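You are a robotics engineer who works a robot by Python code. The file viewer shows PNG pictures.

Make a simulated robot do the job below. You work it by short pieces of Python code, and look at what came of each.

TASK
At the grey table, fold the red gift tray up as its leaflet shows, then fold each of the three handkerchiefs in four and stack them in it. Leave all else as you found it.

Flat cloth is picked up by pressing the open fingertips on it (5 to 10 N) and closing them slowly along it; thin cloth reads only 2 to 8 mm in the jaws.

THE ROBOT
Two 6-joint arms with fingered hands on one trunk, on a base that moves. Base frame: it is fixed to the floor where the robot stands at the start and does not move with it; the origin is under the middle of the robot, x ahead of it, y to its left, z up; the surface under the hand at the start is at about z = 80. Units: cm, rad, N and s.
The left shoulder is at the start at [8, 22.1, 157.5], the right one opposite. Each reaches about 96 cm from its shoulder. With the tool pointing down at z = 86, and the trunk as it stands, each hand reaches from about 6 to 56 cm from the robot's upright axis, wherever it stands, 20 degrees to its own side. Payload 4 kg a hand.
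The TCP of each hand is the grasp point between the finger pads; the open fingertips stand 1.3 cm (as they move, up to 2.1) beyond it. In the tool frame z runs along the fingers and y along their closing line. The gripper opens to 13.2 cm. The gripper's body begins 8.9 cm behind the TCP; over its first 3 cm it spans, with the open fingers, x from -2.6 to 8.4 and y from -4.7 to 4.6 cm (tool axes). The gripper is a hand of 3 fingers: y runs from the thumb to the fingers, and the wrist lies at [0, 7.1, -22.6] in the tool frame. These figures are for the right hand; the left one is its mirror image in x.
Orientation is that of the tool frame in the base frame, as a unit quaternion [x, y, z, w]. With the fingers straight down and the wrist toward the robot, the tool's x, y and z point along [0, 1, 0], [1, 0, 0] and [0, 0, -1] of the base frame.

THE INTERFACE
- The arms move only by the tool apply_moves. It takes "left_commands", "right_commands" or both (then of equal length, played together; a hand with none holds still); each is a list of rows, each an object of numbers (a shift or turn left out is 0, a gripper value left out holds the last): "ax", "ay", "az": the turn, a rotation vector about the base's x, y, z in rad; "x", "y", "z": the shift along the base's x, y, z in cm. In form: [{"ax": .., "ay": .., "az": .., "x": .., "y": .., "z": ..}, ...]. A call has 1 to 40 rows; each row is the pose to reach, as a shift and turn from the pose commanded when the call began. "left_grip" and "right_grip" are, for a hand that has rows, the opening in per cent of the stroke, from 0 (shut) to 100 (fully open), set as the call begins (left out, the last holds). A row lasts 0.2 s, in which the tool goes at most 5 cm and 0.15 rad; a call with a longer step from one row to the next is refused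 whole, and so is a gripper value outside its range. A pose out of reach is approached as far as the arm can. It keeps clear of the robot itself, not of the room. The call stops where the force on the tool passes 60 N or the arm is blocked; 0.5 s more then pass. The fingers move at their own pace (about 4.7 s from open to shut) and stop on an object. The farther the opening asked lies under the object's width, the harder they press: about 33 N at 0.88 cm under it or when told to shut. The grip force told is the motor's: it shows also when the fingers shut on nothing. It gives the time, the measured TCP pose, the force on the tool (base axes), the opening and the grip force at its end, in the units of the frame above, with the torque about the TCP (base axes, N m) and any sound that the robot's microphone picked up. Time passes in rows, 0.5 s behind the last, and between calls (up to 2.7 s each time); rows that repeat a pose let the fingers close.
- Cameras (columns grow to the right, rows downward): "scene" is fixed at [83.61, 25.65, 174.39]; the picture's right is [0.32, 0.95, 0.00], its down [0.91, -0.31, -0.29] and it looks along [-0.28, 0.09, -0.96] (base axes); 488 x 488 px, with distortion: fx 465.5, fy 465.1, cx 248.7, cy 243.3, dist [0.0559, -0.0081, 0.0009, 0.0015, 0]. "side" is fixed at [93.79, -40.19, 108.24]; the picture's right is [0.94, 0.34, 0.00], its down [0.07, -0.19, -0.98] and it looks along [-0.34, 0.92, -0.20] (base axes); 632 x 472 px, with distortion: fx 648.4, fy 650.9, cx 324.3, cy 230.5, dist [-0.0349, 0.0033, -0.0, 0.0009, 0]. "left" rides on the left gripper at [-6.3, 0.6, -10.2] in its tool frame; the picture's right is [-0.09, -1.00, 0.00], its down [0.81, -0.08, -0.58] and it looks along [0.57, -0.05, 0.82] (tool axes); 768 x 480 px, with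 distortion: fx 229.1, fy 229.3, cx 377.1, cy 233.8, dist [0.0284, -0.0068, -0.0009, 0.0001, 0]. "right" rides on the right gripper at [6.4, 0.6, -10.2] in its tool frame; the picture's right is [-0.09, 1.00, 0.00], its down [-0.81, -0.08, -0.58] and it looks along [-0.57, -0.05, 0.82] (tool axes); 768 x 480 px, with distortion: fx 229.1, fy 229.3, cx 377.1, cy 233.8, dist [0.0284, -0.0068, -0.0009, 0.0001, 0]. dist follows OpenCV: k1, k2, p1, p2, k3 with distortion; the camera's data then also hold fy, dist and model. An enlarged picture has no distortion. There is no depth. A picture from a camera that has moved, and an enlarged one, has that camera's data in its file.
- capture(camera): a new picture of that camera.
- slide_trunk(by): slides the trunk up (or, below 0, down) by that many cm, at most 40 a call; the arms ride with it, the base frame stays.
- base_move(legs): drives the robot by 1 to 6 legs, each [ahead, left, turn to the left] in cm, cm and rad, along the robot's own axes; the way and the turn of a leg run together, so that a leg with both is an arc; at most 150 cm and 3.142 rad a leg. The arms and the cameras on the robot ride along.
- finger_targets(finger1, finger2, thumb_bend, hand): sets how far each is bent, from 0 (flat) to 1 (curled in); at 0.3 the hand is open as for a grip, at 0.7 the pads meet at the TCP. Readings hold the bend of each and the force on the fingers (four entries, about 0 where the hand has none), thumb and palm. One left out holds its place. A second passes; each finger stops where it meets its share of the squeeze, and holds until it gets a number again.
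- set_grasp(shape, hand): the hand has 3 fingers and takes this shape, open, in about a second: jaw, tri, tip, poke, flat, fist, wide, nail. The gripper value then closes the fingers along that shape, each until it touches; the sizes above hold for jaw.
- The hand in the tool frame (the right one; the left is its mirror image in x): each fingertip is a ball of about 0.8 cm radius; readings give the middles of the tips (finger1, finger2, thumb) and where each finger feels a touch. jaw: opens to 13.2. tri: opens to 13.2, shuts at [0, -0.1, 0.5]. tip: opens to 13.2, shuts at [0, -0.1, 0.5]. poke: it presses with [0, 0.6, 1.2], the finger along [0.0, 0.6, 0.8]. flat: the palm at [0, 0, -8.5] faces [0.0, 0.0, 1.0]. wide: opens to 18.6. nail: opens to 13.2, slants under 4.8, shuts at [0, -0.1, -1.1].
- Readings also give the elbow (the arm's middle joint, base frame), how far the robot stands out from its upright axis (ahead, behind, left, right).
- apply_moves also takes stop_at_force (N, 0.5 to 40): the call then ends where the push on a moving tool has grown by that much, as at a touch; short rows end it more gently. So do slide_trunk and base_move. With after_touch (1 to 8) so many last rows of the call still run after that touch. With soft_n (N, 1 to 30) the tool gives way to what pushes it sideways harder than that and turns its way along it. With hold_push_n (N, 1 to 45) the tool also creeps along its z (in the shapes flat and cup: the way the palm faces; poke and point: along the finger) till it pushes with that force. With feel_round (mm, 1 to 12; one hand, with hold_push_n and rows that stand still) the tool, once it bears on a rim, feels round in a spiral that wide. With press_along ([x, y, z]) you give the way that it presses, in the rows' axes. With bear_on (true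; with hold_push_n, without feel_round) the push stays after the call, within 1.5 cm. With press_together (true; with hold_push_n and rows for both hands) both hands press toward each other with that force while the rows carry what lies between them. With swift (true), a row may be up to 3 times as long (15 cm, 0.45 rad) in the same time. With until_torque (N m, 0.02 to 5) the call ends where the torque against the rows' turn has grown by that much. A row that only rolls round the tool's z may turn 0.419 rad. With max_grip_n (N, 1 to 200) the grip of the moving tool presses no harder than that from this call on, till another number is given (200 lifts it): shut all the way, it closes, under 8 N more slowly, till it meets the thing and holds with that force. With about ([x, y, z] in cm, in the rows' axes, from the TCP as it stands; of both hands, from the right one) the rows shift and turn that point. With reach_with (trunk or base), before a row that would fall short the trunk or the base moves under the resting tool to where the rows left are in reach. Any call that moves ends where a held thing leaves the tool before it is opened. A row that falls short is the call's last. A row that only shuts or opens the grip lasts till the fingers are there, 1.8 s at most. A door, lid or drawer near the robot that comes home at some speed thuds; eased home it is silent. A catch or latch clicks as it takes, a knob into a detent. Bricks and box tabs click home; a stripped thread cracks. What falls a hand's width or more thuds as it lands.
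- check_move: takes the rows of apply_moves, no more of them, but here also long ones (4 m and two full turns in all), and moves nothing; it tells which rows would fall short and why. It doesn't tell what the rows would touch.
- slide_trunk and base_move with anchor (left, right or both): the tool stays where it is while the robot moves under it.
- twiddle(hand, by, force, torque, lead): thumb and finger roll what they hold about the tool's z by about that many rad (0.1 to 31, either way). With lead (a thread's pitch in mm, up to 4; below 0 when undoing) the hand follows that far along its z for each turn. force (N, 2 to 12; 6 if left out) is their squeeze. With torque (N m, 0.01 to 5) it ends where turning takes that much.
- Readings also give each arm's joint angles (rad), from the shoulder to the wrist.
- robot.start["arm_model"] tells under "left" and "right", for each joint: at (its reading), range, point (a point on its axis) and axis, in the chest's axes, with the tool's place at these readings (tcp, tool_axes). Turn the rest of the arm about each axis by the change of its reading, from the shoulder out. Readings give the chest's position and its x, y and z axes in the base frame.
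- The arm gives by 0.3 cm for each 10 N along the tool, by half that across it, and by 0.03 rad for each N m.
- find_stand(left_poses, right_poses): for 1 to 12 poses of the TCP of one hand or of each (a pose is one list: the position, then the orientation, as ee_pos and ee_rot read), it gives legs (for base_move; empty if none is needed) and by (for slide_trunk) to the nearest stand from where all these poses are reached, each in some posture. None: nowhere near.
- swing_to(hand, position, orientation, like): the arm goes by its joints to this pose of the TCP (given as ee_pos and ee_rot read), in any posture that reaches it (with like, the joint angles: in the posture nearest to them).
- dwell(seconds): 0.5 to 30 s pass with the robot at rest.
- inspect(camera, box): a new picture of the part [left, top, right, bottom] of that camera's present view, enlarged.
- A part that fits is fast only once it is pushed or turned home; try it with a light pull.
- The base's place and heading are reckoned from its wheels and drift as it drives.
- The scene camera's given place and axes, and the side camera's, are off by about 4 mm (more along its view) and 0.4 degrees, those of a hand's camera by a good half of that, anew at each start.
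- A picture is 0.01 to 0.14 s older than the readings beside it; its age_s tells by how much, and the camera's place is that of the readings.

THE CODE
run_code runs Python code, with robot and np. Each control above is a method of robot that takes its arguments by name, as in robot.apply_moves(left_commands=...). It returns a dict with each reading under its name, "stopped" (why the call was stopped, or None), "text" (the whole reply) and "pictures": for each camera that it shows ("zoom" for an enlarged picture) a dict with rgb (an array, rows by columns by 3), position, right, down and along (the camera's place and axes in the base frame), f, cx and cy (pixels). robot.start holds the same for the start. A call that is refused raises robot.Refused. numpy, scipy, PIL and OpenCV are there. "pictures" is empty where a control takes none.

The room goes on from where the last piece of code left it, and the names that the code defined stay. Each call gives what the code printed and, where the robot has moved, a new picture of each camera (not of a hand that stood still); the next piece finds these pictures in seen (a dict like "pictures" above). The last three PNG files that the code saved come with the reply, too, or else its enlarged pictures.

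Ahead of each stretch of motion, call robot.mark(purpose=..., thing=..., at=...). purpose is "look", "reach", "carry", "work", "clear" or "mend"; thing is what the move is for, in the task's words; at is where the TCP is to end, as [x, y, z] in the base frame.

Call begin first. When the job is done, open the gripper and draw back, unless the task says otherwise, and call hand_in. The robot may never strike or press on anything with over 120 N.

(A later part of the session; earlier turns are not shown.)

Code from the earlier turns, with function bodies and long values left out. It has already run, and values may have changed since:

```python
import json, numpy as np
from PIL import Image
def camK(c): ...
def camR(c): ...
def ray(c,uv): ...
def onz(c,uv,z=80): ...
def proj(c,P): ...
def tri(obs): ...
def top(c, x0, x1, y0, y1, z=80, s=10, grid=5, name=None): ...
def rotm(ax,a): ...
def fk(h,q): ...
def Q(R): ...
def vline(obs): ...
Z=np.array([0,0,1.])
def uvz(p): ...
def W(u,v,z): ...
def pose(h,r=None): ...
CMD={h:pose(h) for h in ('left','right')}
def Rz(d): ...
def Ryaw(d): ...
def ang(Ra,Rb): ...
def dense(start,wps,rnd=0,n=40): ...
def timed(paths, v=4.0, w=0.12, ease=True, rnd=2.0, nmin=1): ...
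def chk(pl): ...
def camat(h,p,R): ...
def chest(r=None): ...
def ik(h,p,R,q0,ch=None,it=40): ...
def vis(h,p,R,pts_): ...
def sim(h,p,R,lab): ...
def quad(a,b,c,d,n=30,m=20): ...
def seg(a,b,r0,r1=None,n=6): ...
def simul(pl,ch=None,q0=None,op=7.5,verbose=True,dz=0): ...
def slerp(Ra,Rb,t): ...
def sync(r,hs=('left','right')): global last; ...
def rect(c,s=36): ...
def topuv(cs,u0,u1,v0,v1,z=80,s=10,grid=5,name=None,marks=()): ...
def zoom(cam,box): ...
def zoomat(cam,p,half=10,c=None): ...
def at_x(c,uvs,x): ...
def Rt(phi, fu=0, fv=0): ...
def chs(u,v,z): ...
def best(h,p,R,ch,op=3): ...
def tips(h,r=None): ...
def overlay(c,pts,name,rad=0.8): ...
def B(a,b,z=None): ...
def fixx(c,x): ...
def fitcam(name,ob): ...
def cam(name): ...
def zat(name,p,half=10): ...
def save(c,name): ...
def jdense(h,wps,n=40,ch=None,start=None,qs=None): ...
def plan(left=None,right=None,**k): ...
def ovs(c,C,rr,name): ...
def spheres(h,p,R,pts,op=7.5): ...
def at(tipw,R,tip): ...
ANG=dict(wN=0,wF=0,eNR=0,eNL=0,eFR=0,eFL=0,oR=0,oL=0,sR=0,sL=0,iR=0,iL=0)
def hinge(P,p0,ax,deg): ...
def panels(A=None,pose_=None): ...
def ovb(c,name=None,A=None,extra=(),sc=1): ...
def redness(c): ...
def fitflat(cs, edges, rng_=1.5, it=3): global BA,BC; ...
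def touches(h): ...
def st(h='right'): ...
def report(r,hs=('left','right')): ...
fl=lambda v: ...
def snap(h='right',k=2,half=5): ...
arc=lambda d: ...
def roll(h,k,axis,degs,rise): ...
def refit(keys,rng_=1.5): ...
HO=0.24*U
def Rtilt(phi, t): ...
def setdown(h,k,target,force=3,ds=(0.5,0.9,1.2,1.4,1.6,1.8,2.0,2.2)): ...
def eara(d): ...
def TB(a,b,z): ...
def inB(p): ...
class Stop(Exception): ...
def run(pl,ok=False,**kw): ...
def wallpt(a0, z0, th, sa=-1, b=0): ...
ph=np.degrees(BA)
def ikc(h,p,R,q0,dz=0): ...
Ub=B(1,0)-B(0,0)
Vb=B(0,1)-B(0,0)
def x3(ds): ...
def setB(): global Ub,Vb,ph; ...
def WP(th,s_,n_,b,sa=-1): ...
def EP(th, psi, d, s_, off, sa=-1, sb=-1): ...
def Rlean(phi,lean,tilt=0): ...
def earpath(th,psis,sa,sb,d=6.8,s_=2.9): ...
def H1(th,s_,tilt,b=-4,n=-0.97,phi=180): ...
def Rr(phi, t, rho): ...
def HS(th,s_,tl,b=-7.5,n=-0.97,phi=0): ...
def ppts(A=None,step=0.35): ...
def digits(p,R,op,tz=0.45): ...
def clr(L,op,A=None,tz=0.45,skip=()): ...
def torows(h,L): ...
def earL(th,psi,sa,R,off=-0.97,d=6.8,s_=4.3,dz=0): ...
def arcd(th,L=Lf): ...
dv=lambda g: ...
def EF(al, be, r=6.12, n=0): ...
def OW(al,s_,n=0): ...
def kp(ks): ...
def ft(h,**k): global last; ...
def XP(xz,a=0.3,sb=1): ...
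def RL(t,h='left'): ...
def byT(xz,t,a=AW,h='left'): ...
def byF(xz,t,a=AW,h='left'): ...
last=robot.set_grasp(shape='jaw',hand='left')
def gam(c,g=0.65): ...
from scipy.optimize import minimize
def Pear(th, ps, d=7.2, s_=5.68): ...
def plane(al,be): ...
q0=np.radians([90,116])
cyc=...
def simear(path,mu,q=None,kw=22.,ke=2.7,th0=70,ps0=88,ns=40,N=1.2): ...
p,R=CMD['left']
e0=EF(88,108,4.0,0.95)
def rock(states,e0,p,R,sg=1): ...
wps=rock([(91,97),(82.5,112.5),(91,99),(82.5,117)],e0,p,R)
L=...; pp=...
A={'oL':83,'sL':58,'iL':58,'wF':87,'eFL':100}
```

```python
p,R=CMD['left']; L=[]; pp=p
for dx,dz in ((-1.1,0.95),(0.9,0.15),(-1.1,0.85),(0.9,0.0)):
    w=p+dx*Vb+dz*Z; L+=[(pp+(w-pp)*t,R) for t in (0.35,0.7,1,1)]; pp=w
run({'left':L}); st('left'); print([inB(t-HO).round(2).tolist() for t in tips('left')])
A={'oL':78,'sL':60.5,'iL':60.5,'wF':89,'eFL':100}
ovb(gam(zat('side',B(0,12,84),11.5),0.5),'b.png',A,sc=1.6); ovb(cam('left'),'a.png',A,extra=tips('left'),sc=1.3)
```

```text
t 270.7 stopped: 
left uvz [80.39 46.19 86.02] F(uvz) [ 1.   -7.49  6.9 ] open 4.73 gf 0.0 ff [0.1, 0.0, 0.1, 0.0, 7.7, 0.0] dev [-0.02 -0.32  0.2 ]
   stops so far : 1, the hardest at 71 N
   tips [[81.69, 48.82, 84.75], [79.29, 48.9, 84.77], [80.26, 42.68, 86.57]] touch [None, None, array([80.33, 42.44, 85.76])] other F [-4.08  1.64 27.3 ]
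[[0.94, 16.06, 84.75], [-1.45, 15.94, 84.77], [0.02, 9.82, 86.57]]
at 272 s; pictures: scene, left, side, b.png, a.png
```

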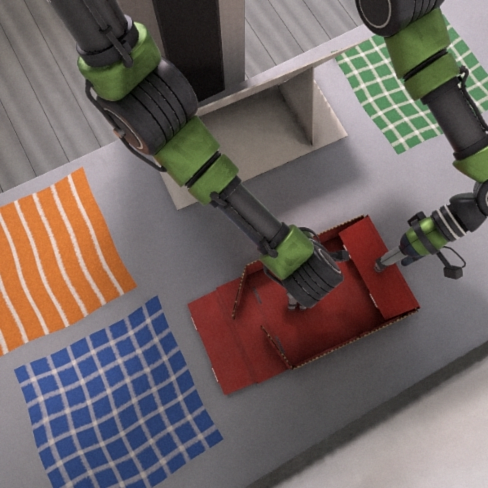

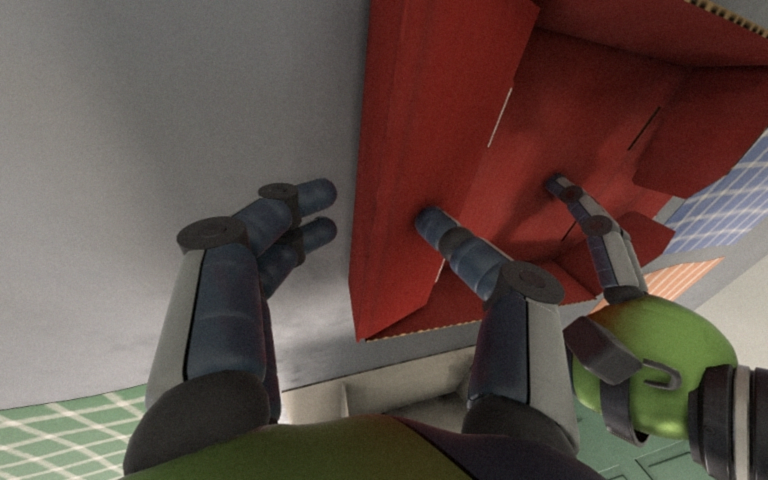

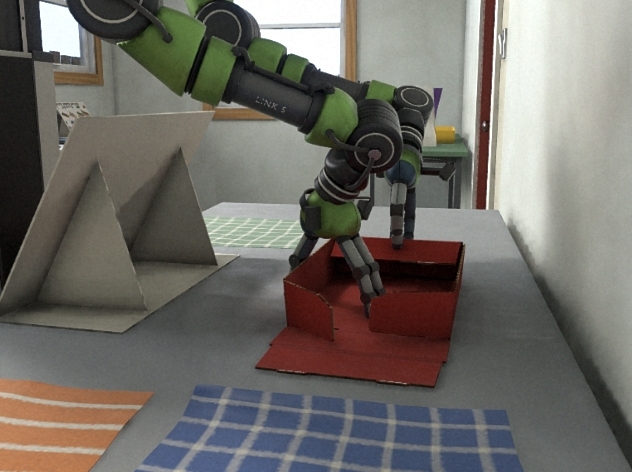

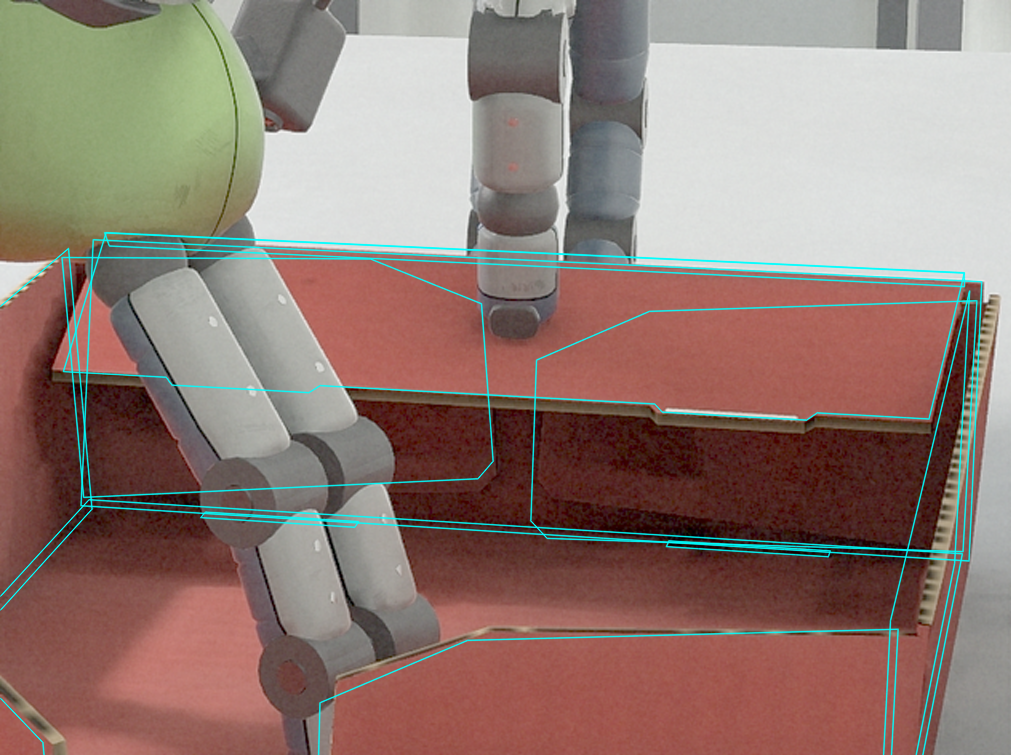

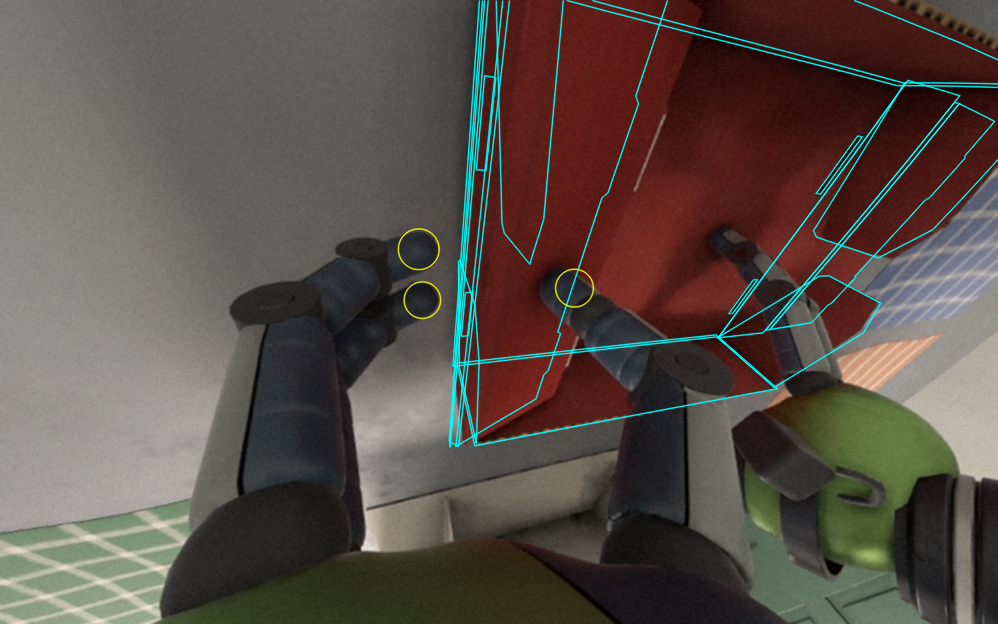

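```python
cl=cam('left'); ims_=[]
for al,be in ((84,114),(87,112),(90,109),(88,116)):
    A={'oL':al,'sL':be/2,'iL':be/2,'wF':84,'eFL':90,'eNL':90}; ims_.append(ovb(cl,None,A,sc=2)[0:760,600:1200])
Image.fromarray(np.vstack([np.hstack(ims_[:2]),np.hstack(ims_[2:])])).save('a.png')
A={'oL':87,'sL':56,'iL':56,'wF':84,'eFL':90,'eNL':90}
ovb(gam(zat('scene',B(0,10,85),13)),'c.png',A,sc=1.6)
```

```text
at 272 s; pictures: a.png, c.png
```

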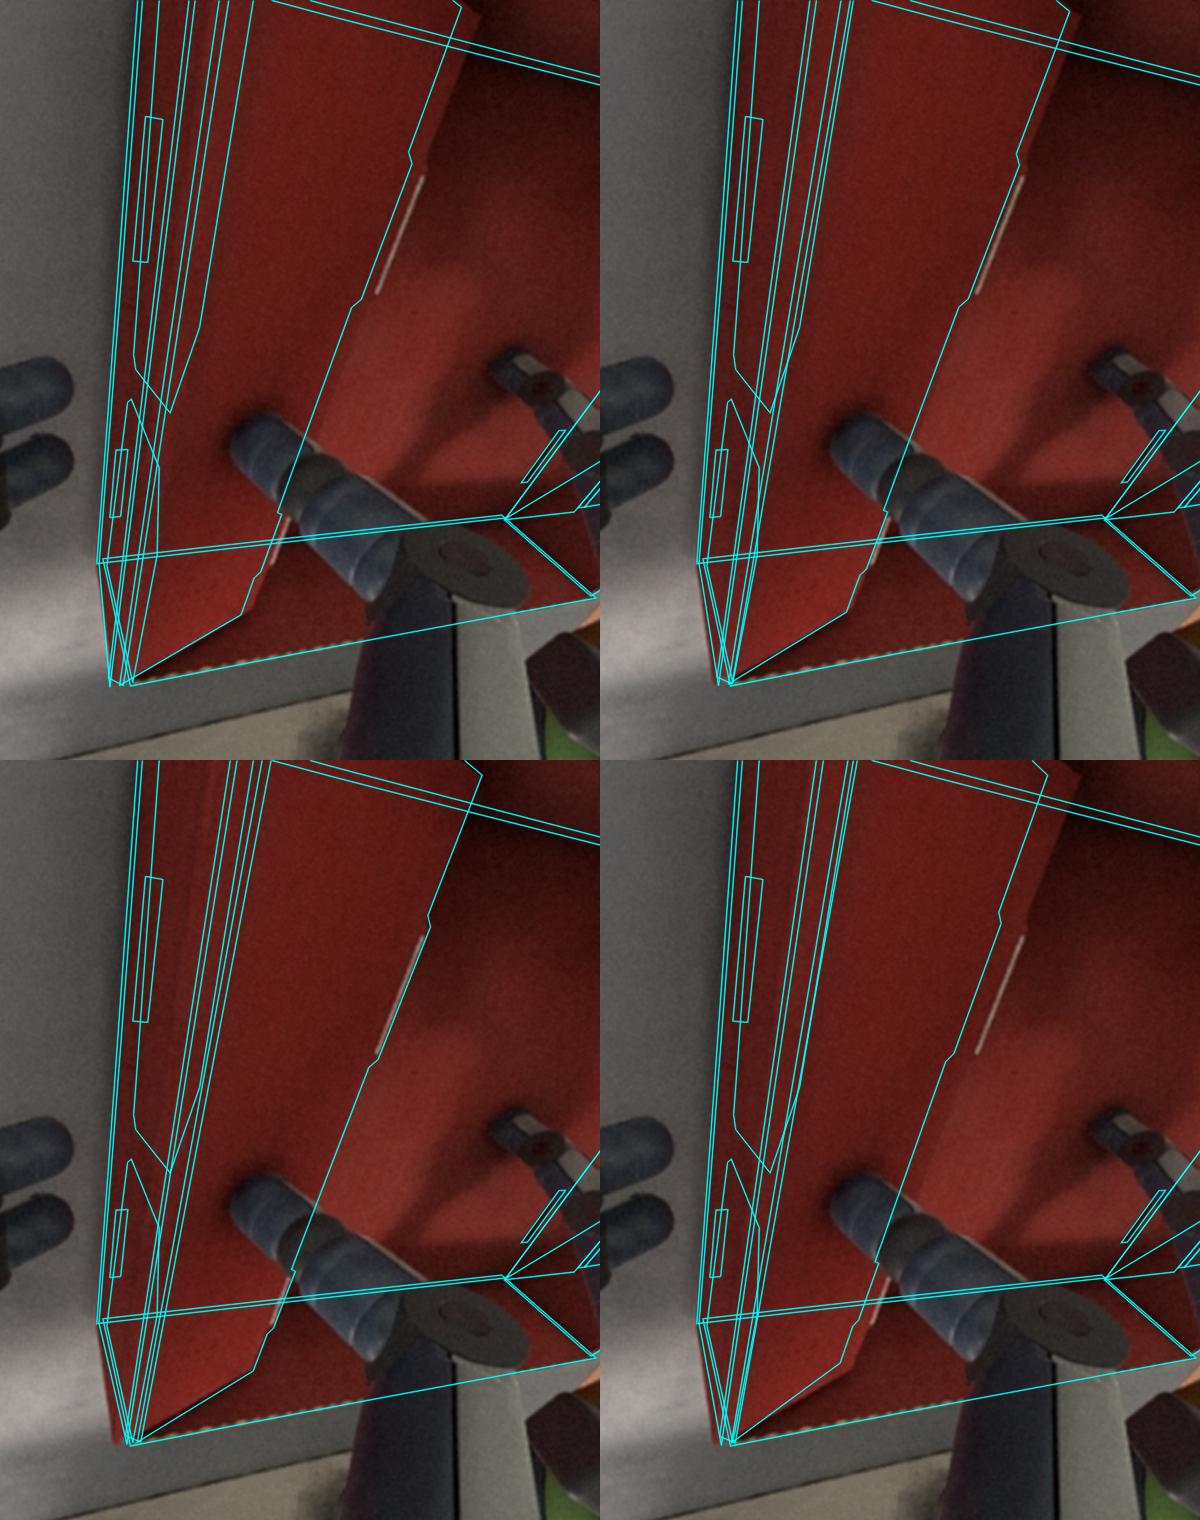

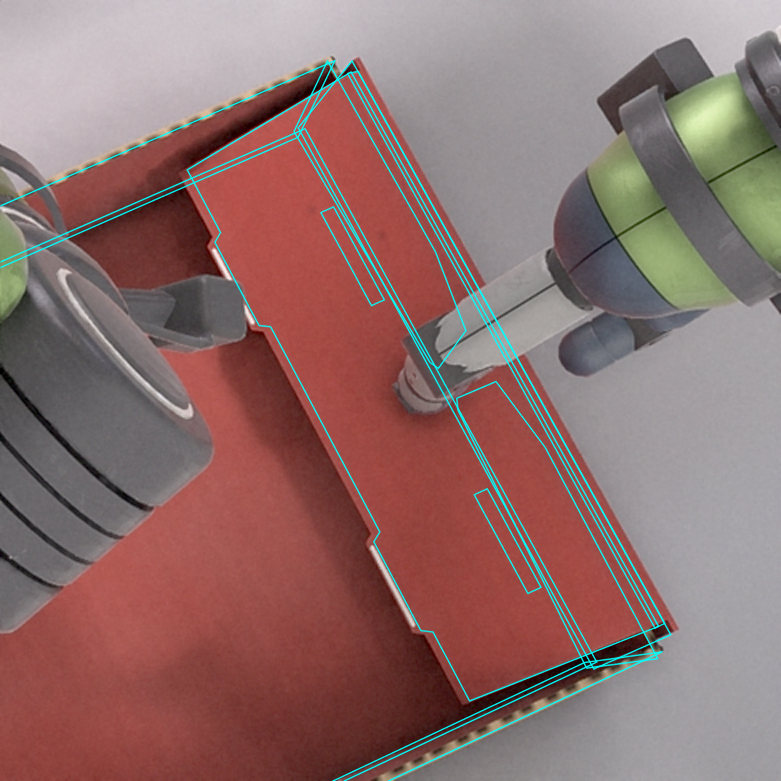

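```python
pb=plan(left=[byF((1.3,84.7),12,0),byF((1.15,84.3),5,0),byF((1.15,83.8),0,0)],v=0.5,w=0.035,rnd=0.1); simul(pb,op=3)
robot.mark(purpose='work',thing='left inner wall of the gift tray (roll it down)',at=fl(pb['left'][-1][0]))
run(pb); st('left'); print([inB(t-HO).round(2).tolist() for t in tips('left')])
A={'oL':88,'sL':67,'iL':67,'wF':86,'eFL':90,'eNL':90}
ovb(gam(zat('side',B(0,12,84),11.5),0.6),'b.png',A,sc=1.6); ovb(cam('left'),'a.png',A,extra=tips('left'),sc=1.5)
```

```text
left n 11 ikerr 0.000 margin 0.50 (j5 row 0) stand 6.9 (row 7) wall 13.4 q [-0.08  0.23  0.    1.09  0.7  -1.35  1.45]
arm-arm 3.7 (row 10)
t 274.4 stopped: 
left uvz [80.33 44.36 84.49] F(uvz) [ 2.09 -1.39  4.4 ] open 4.27 gf 0.1 ff [0.0, 0.1, 0.1, 0.0, 4.1, 0.1] dev [ 0.09 -0.13  0.21]
   stops so far : 1, the hardest at 71 N
   tips [[81.64, 47.25, 84.01], [79.24, 47.31, 84.03], [80.18, 41.29, 84.08]] touch [None, None, array([80.25, 41.59, 83.48])] other F [-4.22  0.24 28.2 ]
[[1.03, 14.48, 84.01], [-1.37, 14.35, 84.03], [0.06, 8.43, 84.08]]
at 274 s; pictures: scene, left, side, b.png, a.png
```

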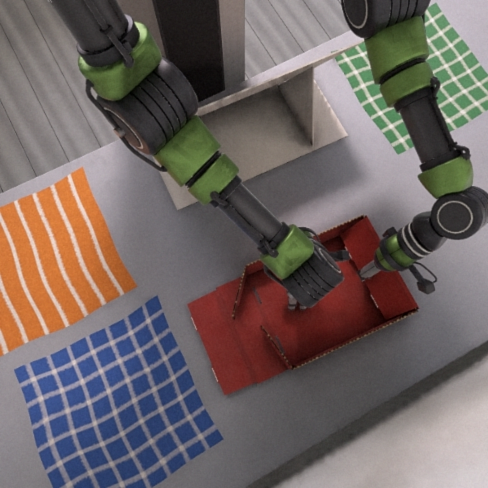

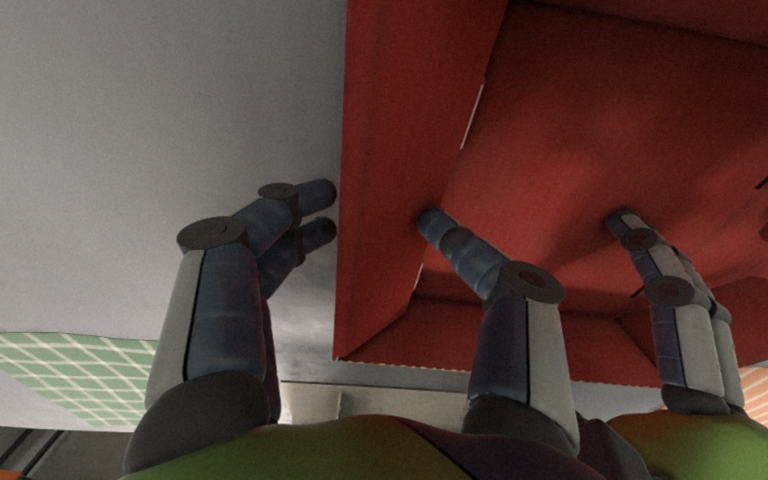

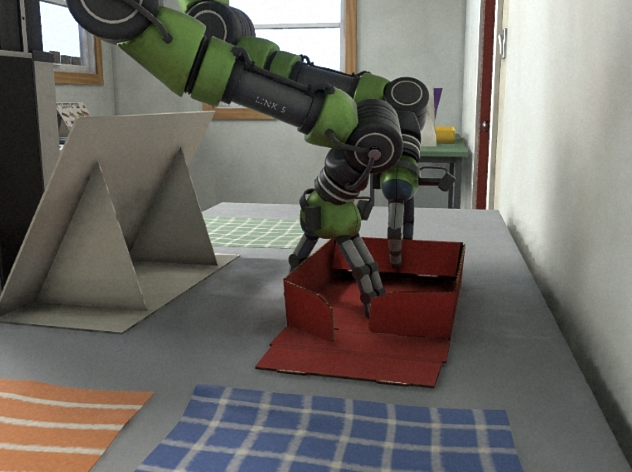

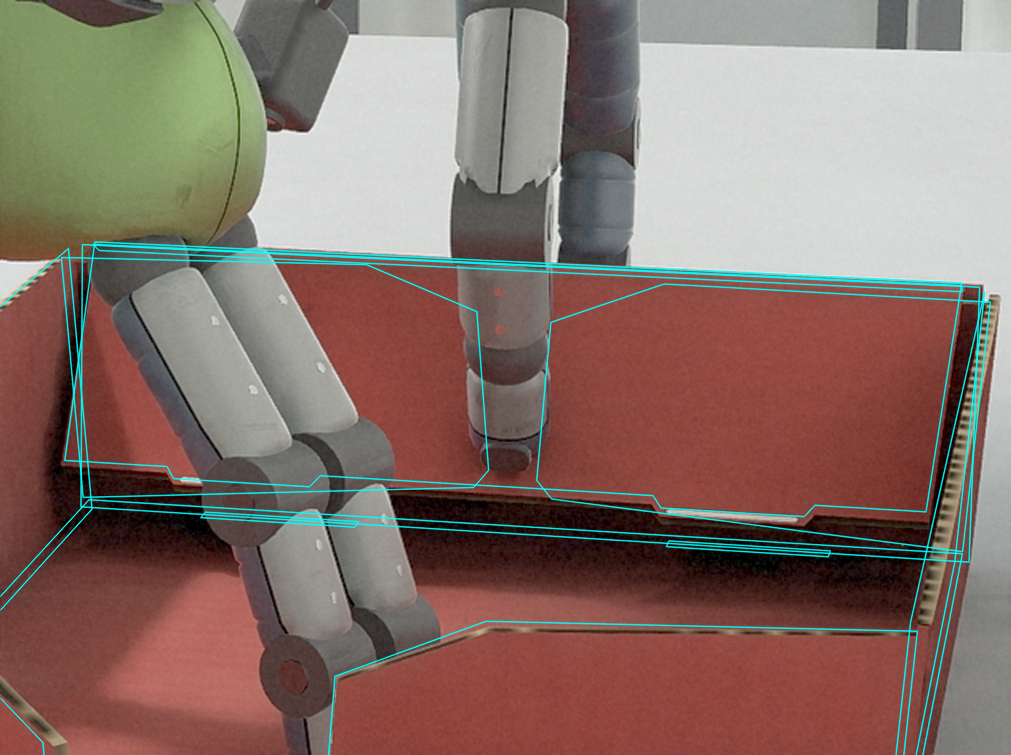

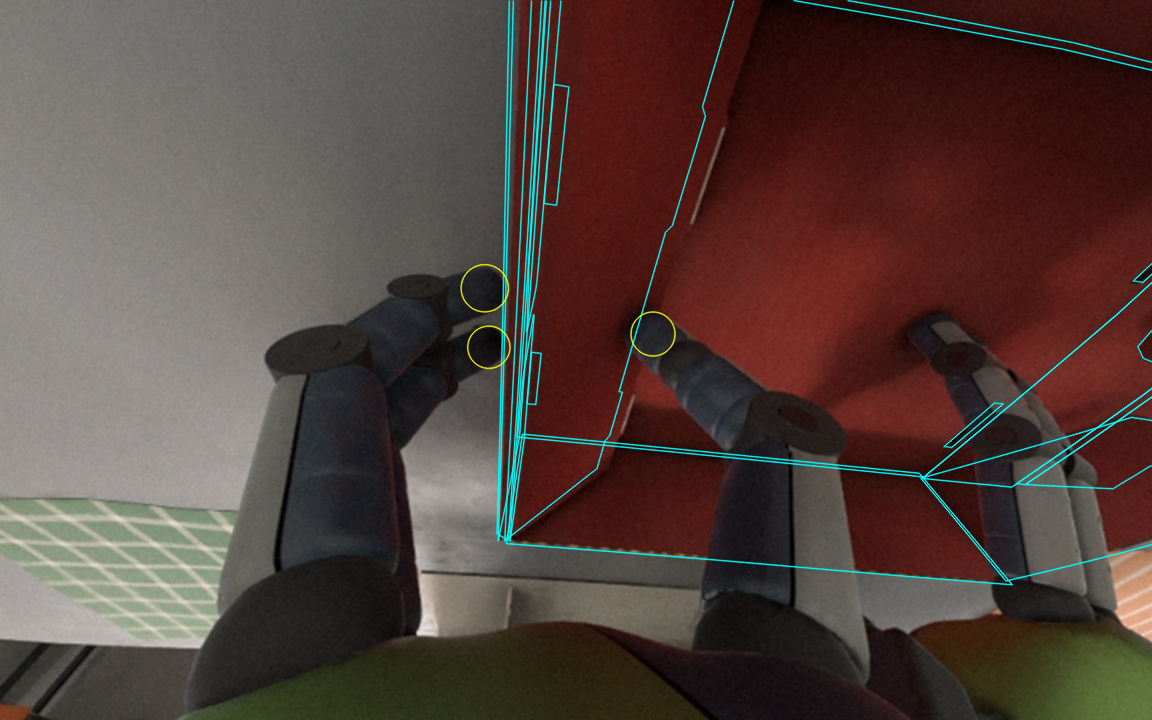

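```python
p,R=CMD['left']; print(inB(pose('left')[0]-HO))
L=[(p+x*Vb+z*Z,R) for x,z in ((0.55,-0.15),(0.9,-0.35),(1.2,-0.55),(1.42,-0.7),(1.52,-0.8),(1.55,-0.8),(1.55,-0.8),(1.55,-0.8),(1.55,-0.8),(1.55,-0.8))]
robot.mark(purpose='work',thing='left inner wall of the gift tray (press it home)',at=fl(L[-1][0]))
r=run({'left':L},left_grip=0,ok=True); st('left'); print([inB(t-HO).round(2).tolist() for t in tips('left')]); print(r['text'][-600:])
A={'oL':90,'sL':90,'iL':90,'wF':86,'eFL':90,'eNL':90}
ovb(gam(zat('side',B(0,12,84),11.5),0.6),'b.png',A,sc=1.6); ovb(cam('left'),'a.png',A,extra=tips('left'),sc=1.5)
```

```text
[-0.04 11.5  84.49]
t 276.8 stopped: 
left uvz [80.41 46.1  83.39] F(uvz) [3.22 3.79 0.3 ] open 2.04 gf 33.4 ff [15.5, 15.8, 0.0, 0.0, 24.9, 0.0] dev [ 0.03  0.07 -0.09]
   stops so far : 1, the hardest at 71 N
   tips [[81.66, 46.52, 83.03], [79.27, 46.76, 83.05], [80.3, 43.49, 83.09]] touch [array([81.5 , 46.04, 83.01]), array([79.21, 46.26, 83.01]), array([80.33, 44.03, 82.97])] other F [-3.98 -1.22 28.7 ]
[[1.1, 13.76, 83.03], [-1.3, 13.81, 83.05], [0.0, 10.63, 83.09]]
ertips: [[1.16, 7.45, 0.58], [-1.15, 7.41, 0.43], [0.01, -7.45, 0.43]]
right_touch: [[1.03, 7.72, 1.11], [-1.2, 7.65, 1.12], [-0.02, -7.49, 1.06]]
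right_joint angles: [-0.365, 0.274, 0.0, 0.922, 0.49, -1.67, 0.77]
right_elbow: [45.7, 24.4, 120.0]
left joints allow a turn about the tool's z of: [4.712, -1.222]
trunk travel left (down, up): [-80.3, 3.7]
robot x, y, heading: [22.22, 37.85, 0.169]
stands out: [61.0, 29.0, 30.0, 31.0]
chest position: [22.17, 37.98, 155.07]
chest axes: [[0.9861, 0.1664, 0.0002], [-0.1664, 0.9861, -0.0009], [-0.0003, 0.0009, 1.0]]
stops so far: 1, the hardest at 71 N
at 278 s; pictures: scene, left, side, b.png, a.png
```

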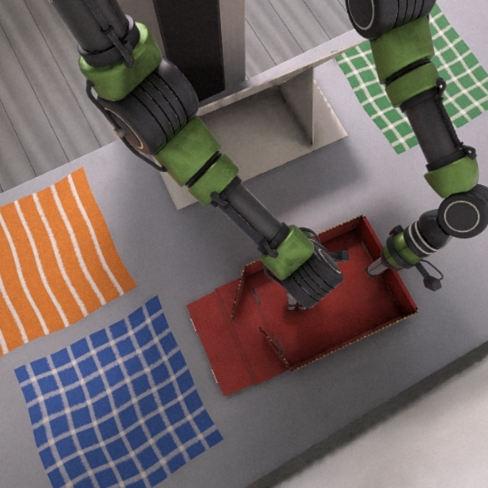

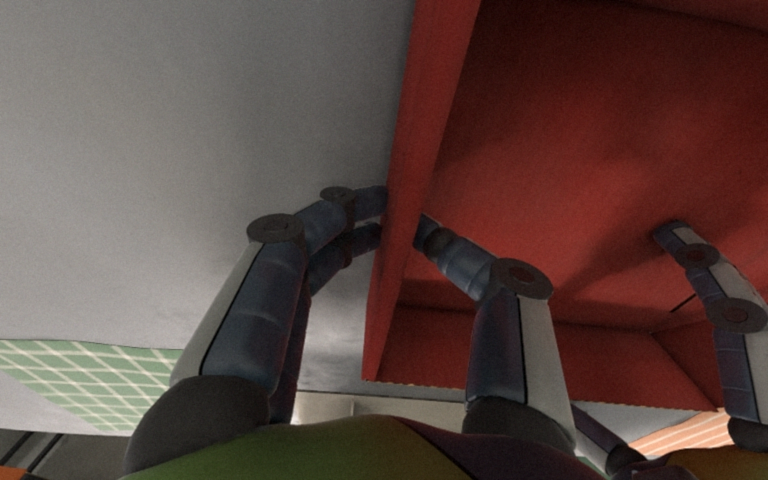

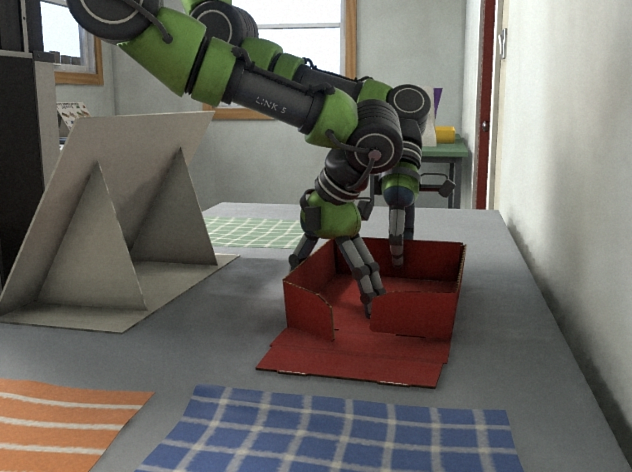

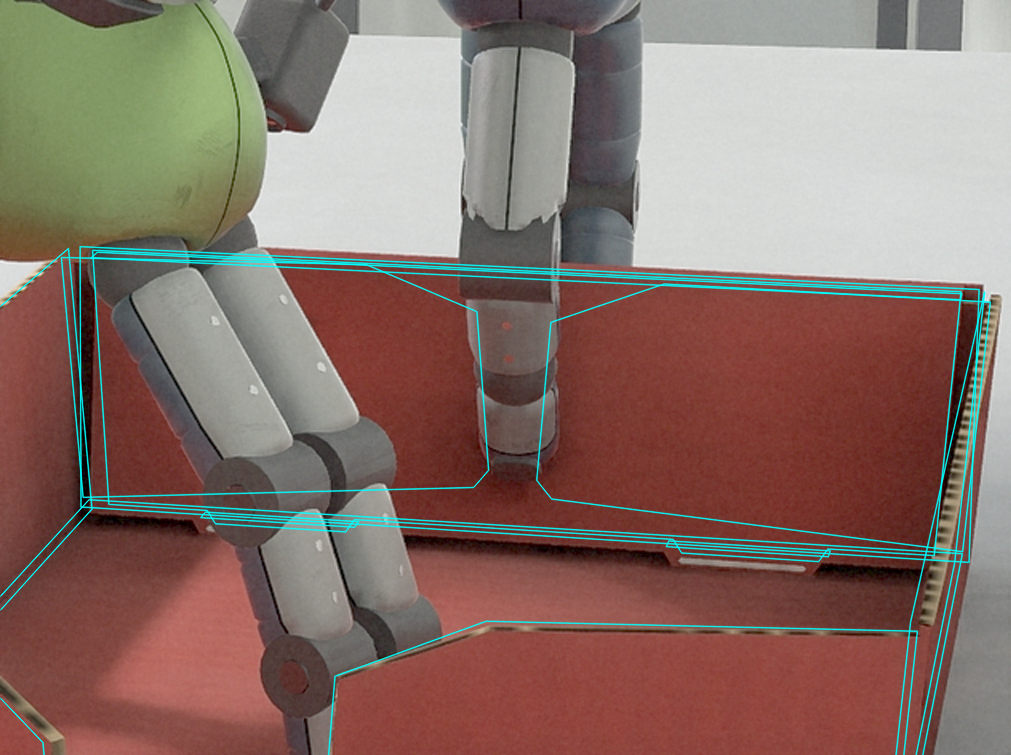

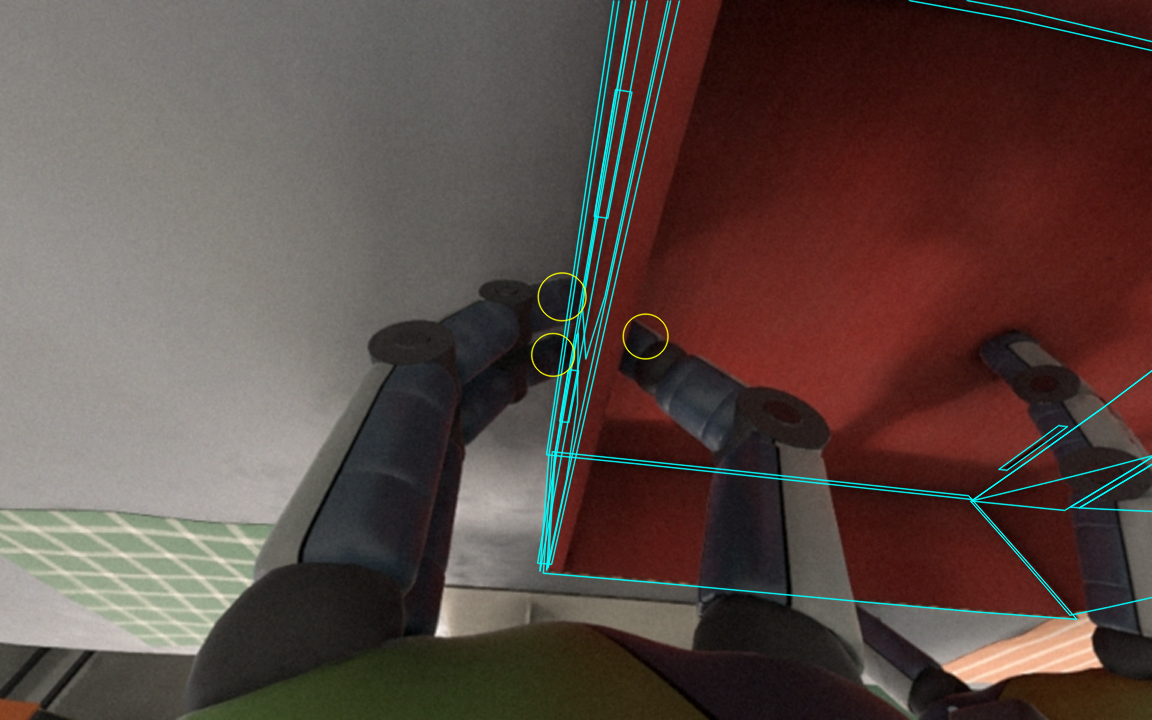

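```python
p,R=CMD['left']
L=[(p+x*Vb+z*Z,R) for x,z in ((0.15,-0.2),(0.3,-0.5),(0.4,-0.8),(0.45,-1.1),(0.5,-1.4),(0.5,-1.65),(0.5,-1.75),(0.5,-1.75),(0.5,-1.75))]
r=run({'left':L},ok=True); st('left'); print([inB(t-HO).round(2).tolist() for t in tips('left')]); print([l for l in r['text'].split('\n') if 'sound' in l or 'click' in l or 'heard' in l])
ovb(gam(zat('side',B(0,12,84),11.5),0.6),'b.png',A,sc=1.6); ovb(cam('left'),'a.png',A,extra=tips('left'),sc=1.5)
```

```text
t 279.8 stopped: 
left uvz [80.51 46.41 83.04] F(uvz) [-6.81  4.56 34.  ] open 1.46 gf 32.7 ff [18.6, 20.3, 0.0, 0.0, 34.1, 0.0] dev [ 0.09 -0.12  1.31]
   heard : click, click
   stops so far : 1, the hardest at 71 N
   tips [[81.74, 46.29, 82.77], [79.29, 46.27, 82.74], [80.38, 44.32, 82.94]] touch [array([81.59, 45.78, 82.78]), array([79.25, 45.99, 82.66]), array([80.36, 44.92, 82.99])] other F [ 2.19 -2.52 23.2 ]
[[1.2, 13.54, 82.77], [-1.24, 13.31, 82.74], [0.01, 11.46, 82.94]]
['heard: click, click']
at 280 s; pictures: scene, side, b.png, a.png
```

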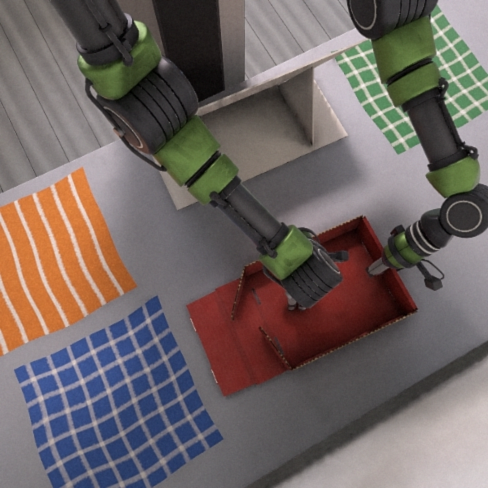

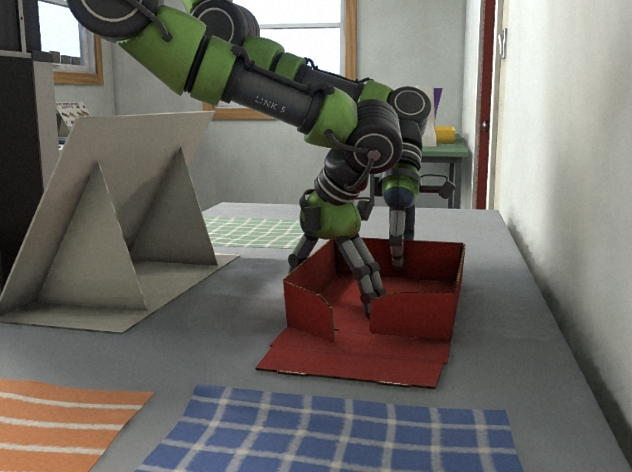

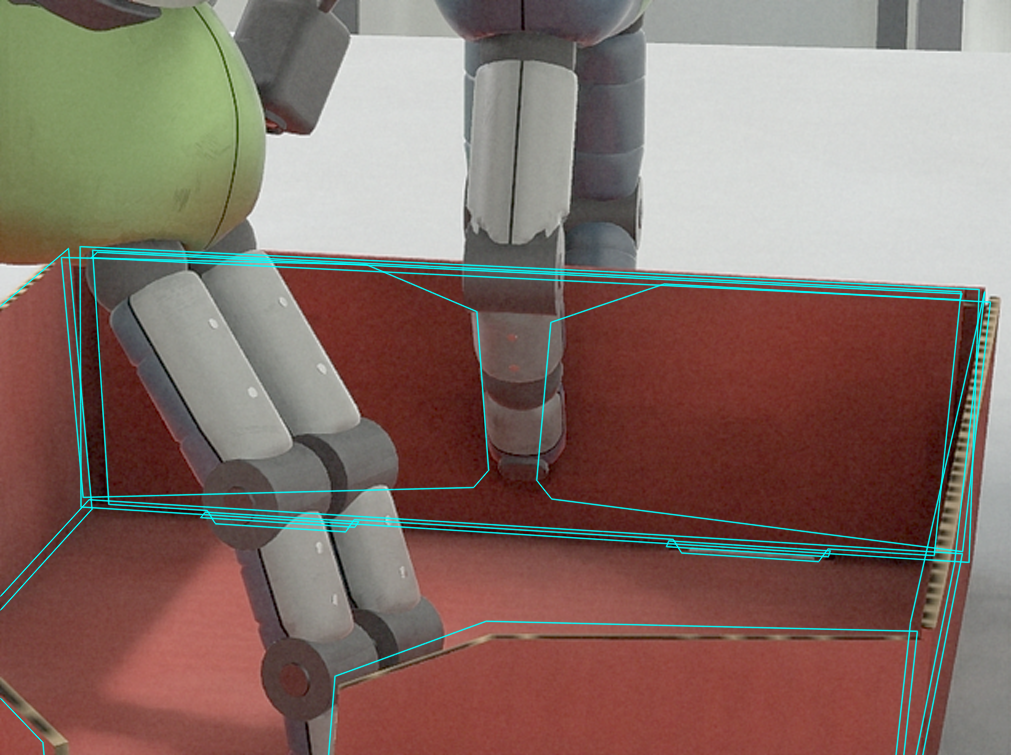

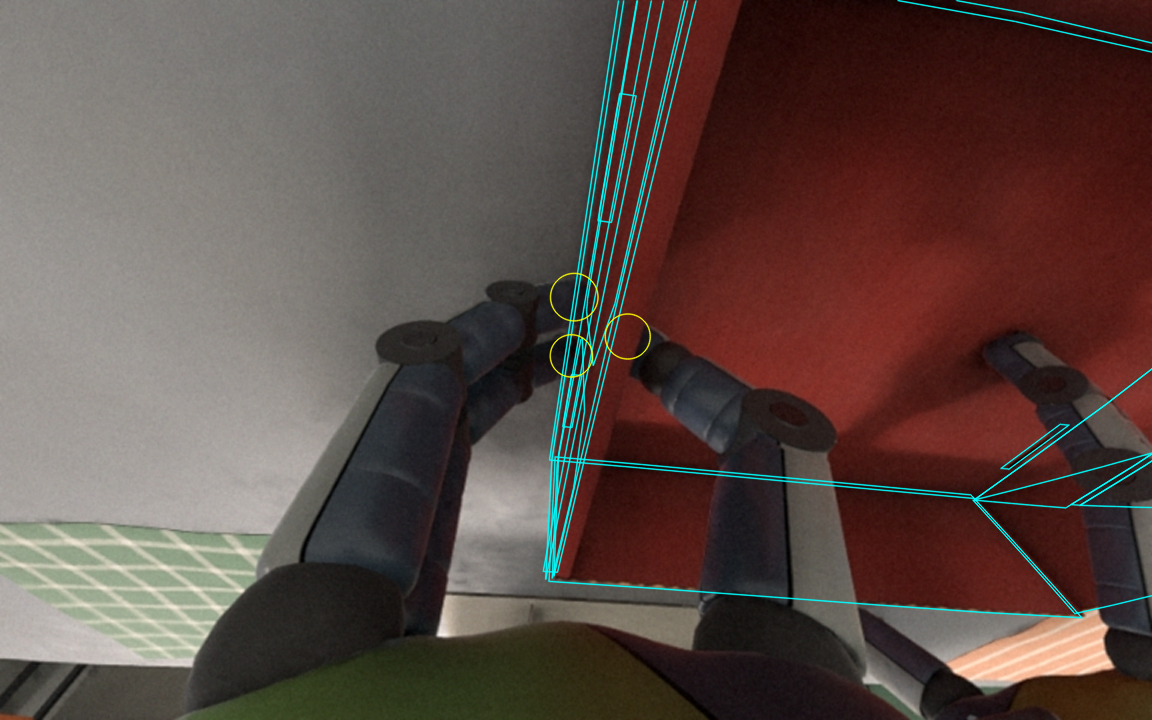

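```python
refit(['R','Rs'],1.3); setB(); ANG.update(oL=90,sL=90,iL=90,wF=84,wN=85,eFL=90,eNL=90,eNR=50,eFR=80)
ovb(zat('scene',B(0,-4,82),24),'a.png',sc=2); ovb(gam(zat('side',B(0,-14,83),14)),'b.png',sc=1.5)
p0,R0=pose('right'); keep=CMD['right']; CMD['right']=(p0,R0)
t75r=np.array([0,-5.81,0.47]); Rn=Rt(ph-90,-8)
def earR(th,psi,sa,R,off=-0.97,d=6.8,s_=4.3,dz=0): return (at(EP(th,psi,d,s_,off,sa,-1)+dz*Z,R,t75r),R)
Ra=Rt(ph-32,3)
up=plan(right=[(p0+3*Z-0.2*Ub,R0),(p0+7.6*Z,Ra)],v=2.5,rnd=0.5); simul(up); CMD['right']=up['right'][-1]
Rb_=Rt(ph-65,-2)
pa=plan(right=[(TB(-5.5,-15,89.3),Rb_),earR(85,40,-1,Rn,dz=4),earR(85,40,-1,Rn)],v=2.5,w=0.12,rnd=0.7); o=simul(pa,op=6); print(clr(pa['right'],6.2)); CMD['right']=pa['right'][-1]
pb=plan(right=[earR(85,ps,-1,Rn) for ps in (60,80,100,120,138,150,158)],v=1.8,rnd=0.5); simul(pb,op=6)
CMD['right']=keep
```

```text
blank [79.04 32.65] deg -4.68 n 52 mad 0.01
right n 5 ikerr 0.000 margin 0.17 (j5 row 4) stand 6.1 (row 4) wall 20.5 q [-0.36  0.15  0.    1.34  0.55 -1.83  0.99]
arm-arm 5.0 (row 0)
right n 12 ikerr 0.000 margin 0.18 (j5 row 0) stand 5.2 (row 6) wall 21.4 q [ 0.23  0.06  0.    1.34  0.64 -1.66  1.4 ]
arm-arm 8.5 (row 0)
wN1.3 wN1.0 wN1.0 wN1.3 wN1.8 wN2.4 eNR2.4 eNR1.7 eNR1.7 eNR1.6 eNR0.6 eNR0.1
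right n 10 ikerr 0.000 margin 0.36 (j5 row 0) stand 4.0 (row 9) wall 18.3 q [-0.07  0.05  0.    1.35  0.69 -1.47  1.64]
arm-arm 15.4 (row 9)
at 280 s; pictures: a.png, b.png
```

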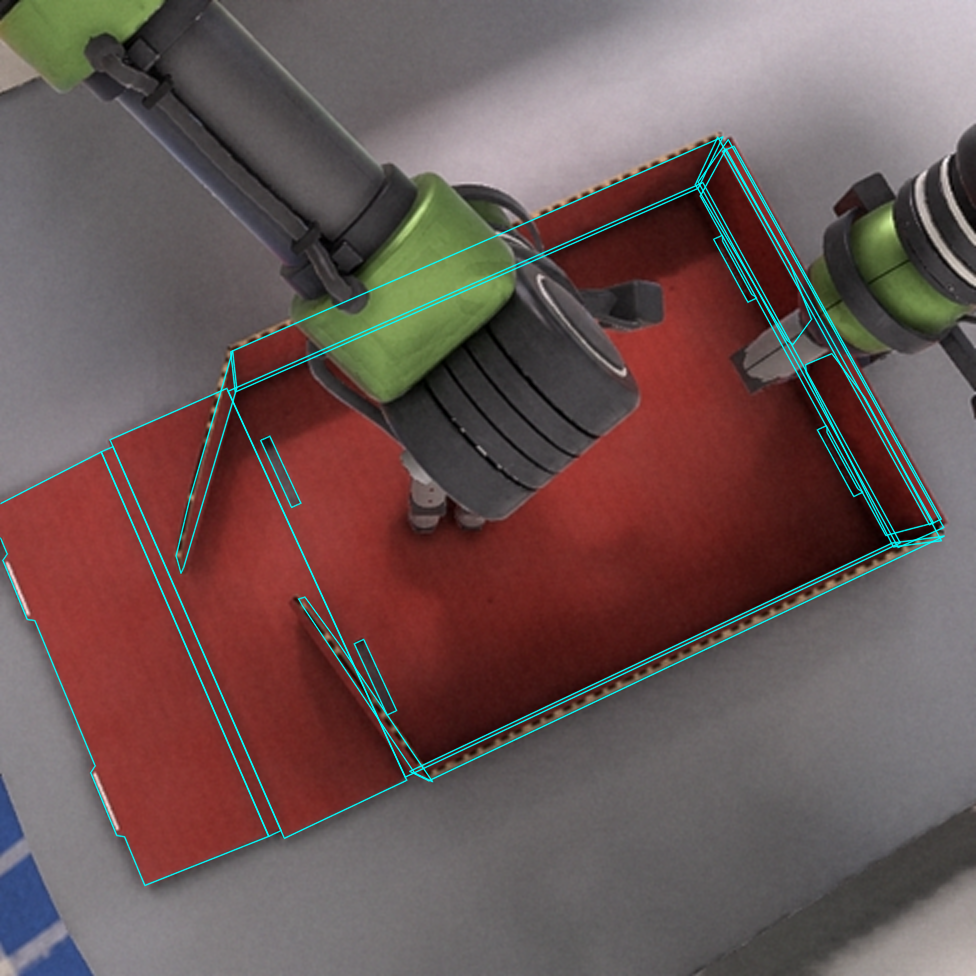

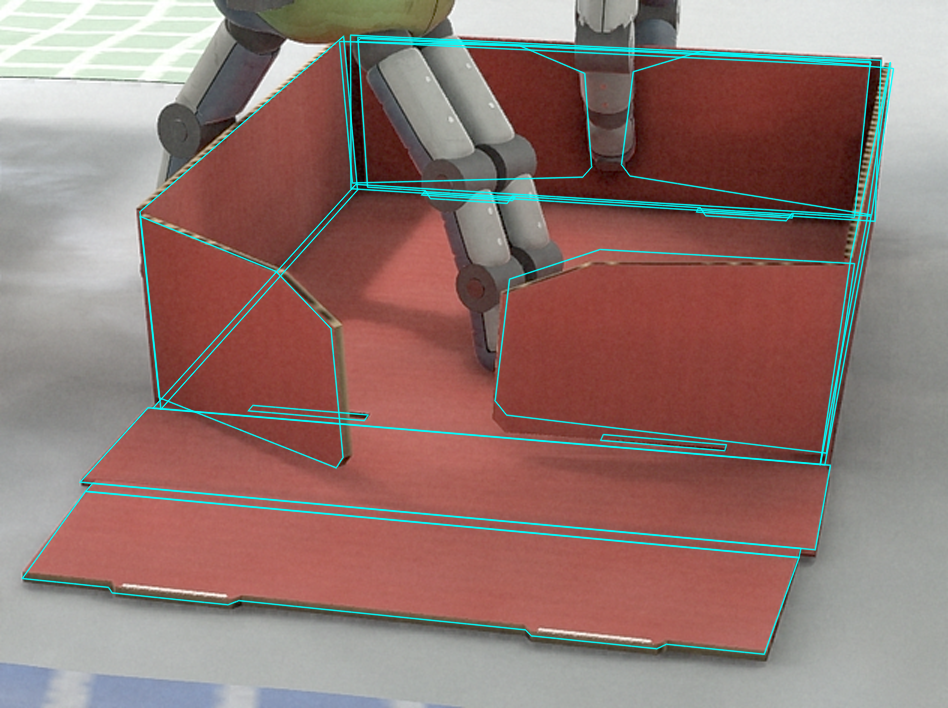

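```python
ANG.update(wF=86,eFR=78)
CMD['right']=pose('right')
robot.mark(purpose='clear',thing='floor of the gift tray',at=fl(up['right'][-1][0]))
run(up); CMD['right']=pose('right')
pa=plan(right=[(TB(-5.5,-15,89.3),Rb_),earR(85,37,-1,Rn,dz=4),earR(85,37,-1,Rn)],v=2.5,w=0.12,rnd=0.7)
robot.mark(purpose='reach',thing='near-right ear of the gift tray',at=fl(pa['right'][-1][0]))
run(pa,right_grip=75); st('right'); print(last['right_fingertips'])
pb=plan(right=[earR(85,ps,-1,Rn) for ps in (60,80,100,120,138,150,158)],v=1.8,rnd=0.5)
robot.mark(purpose='work',thing='near-right ear of the gift tray',at=fl(pb['right'][-1][0]))
run(pb); st('right')
ovb(zat('scene',B(0,-4,82),20),'a.png',{'eNR':158},sc=1.5)
```

```text
t 282.2 stopped: 
right uvz [71.62 29.71 87.87] F(uvz) [ 1.   -0.08  0.8 ] open 13.01 gf 0.1 ff [0.0, 0.0, 0.1, 0.0, 0.0, 0.0] dev [-0.36 -0.07 -0.94]
   stops so far : 1, the hardest at 71 N
t 285.1 stopped: 
right uvz [70.32  8.35 85.38] F(uvz) [ 0.79 -0.14  0.9 ] open 9.87 gf 0.0 ff [0.0, 0.1, 0.0, 0.0, 0.0, 0.0] dev [ 0.   -0.07  0.06]
   stops so far : 1, the hardest at 71 N
   tips [[71.17, 2.61, 84.74], [68.9, 2.68, 85.19], [70.49, 14.22, 84.85]] touch [] other F [-7.6   5.21 34.4 ]
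[[1.17, 5.68, 0.61], [-1.14, 5.71, 0.48], [-0.02, -5.89, 0.4]]
t 287.6 stopped: 
right uvz [71.46 20.25 85.36] F(uvz) [ 1.13 -0.51  1.1 ] open 9.84 gf 0.0 ff [0.0, 0.1, 0.0, 0.0, 0.5, 0.0] dev [ 0.04 -0.07  0.02]
   stops so far : 1, the hardest at 71 N
   tips [[72.31, 14.52, 84.74], [70.04, 14.59, 85.18], [71.61, 26.04, 84.76]] touch [None, None, array([71.06, 26.61, 84.26])] other F [-7.94  4.46 34.6 ]
at 288 s; pictures: scene, right, side, a.png
```

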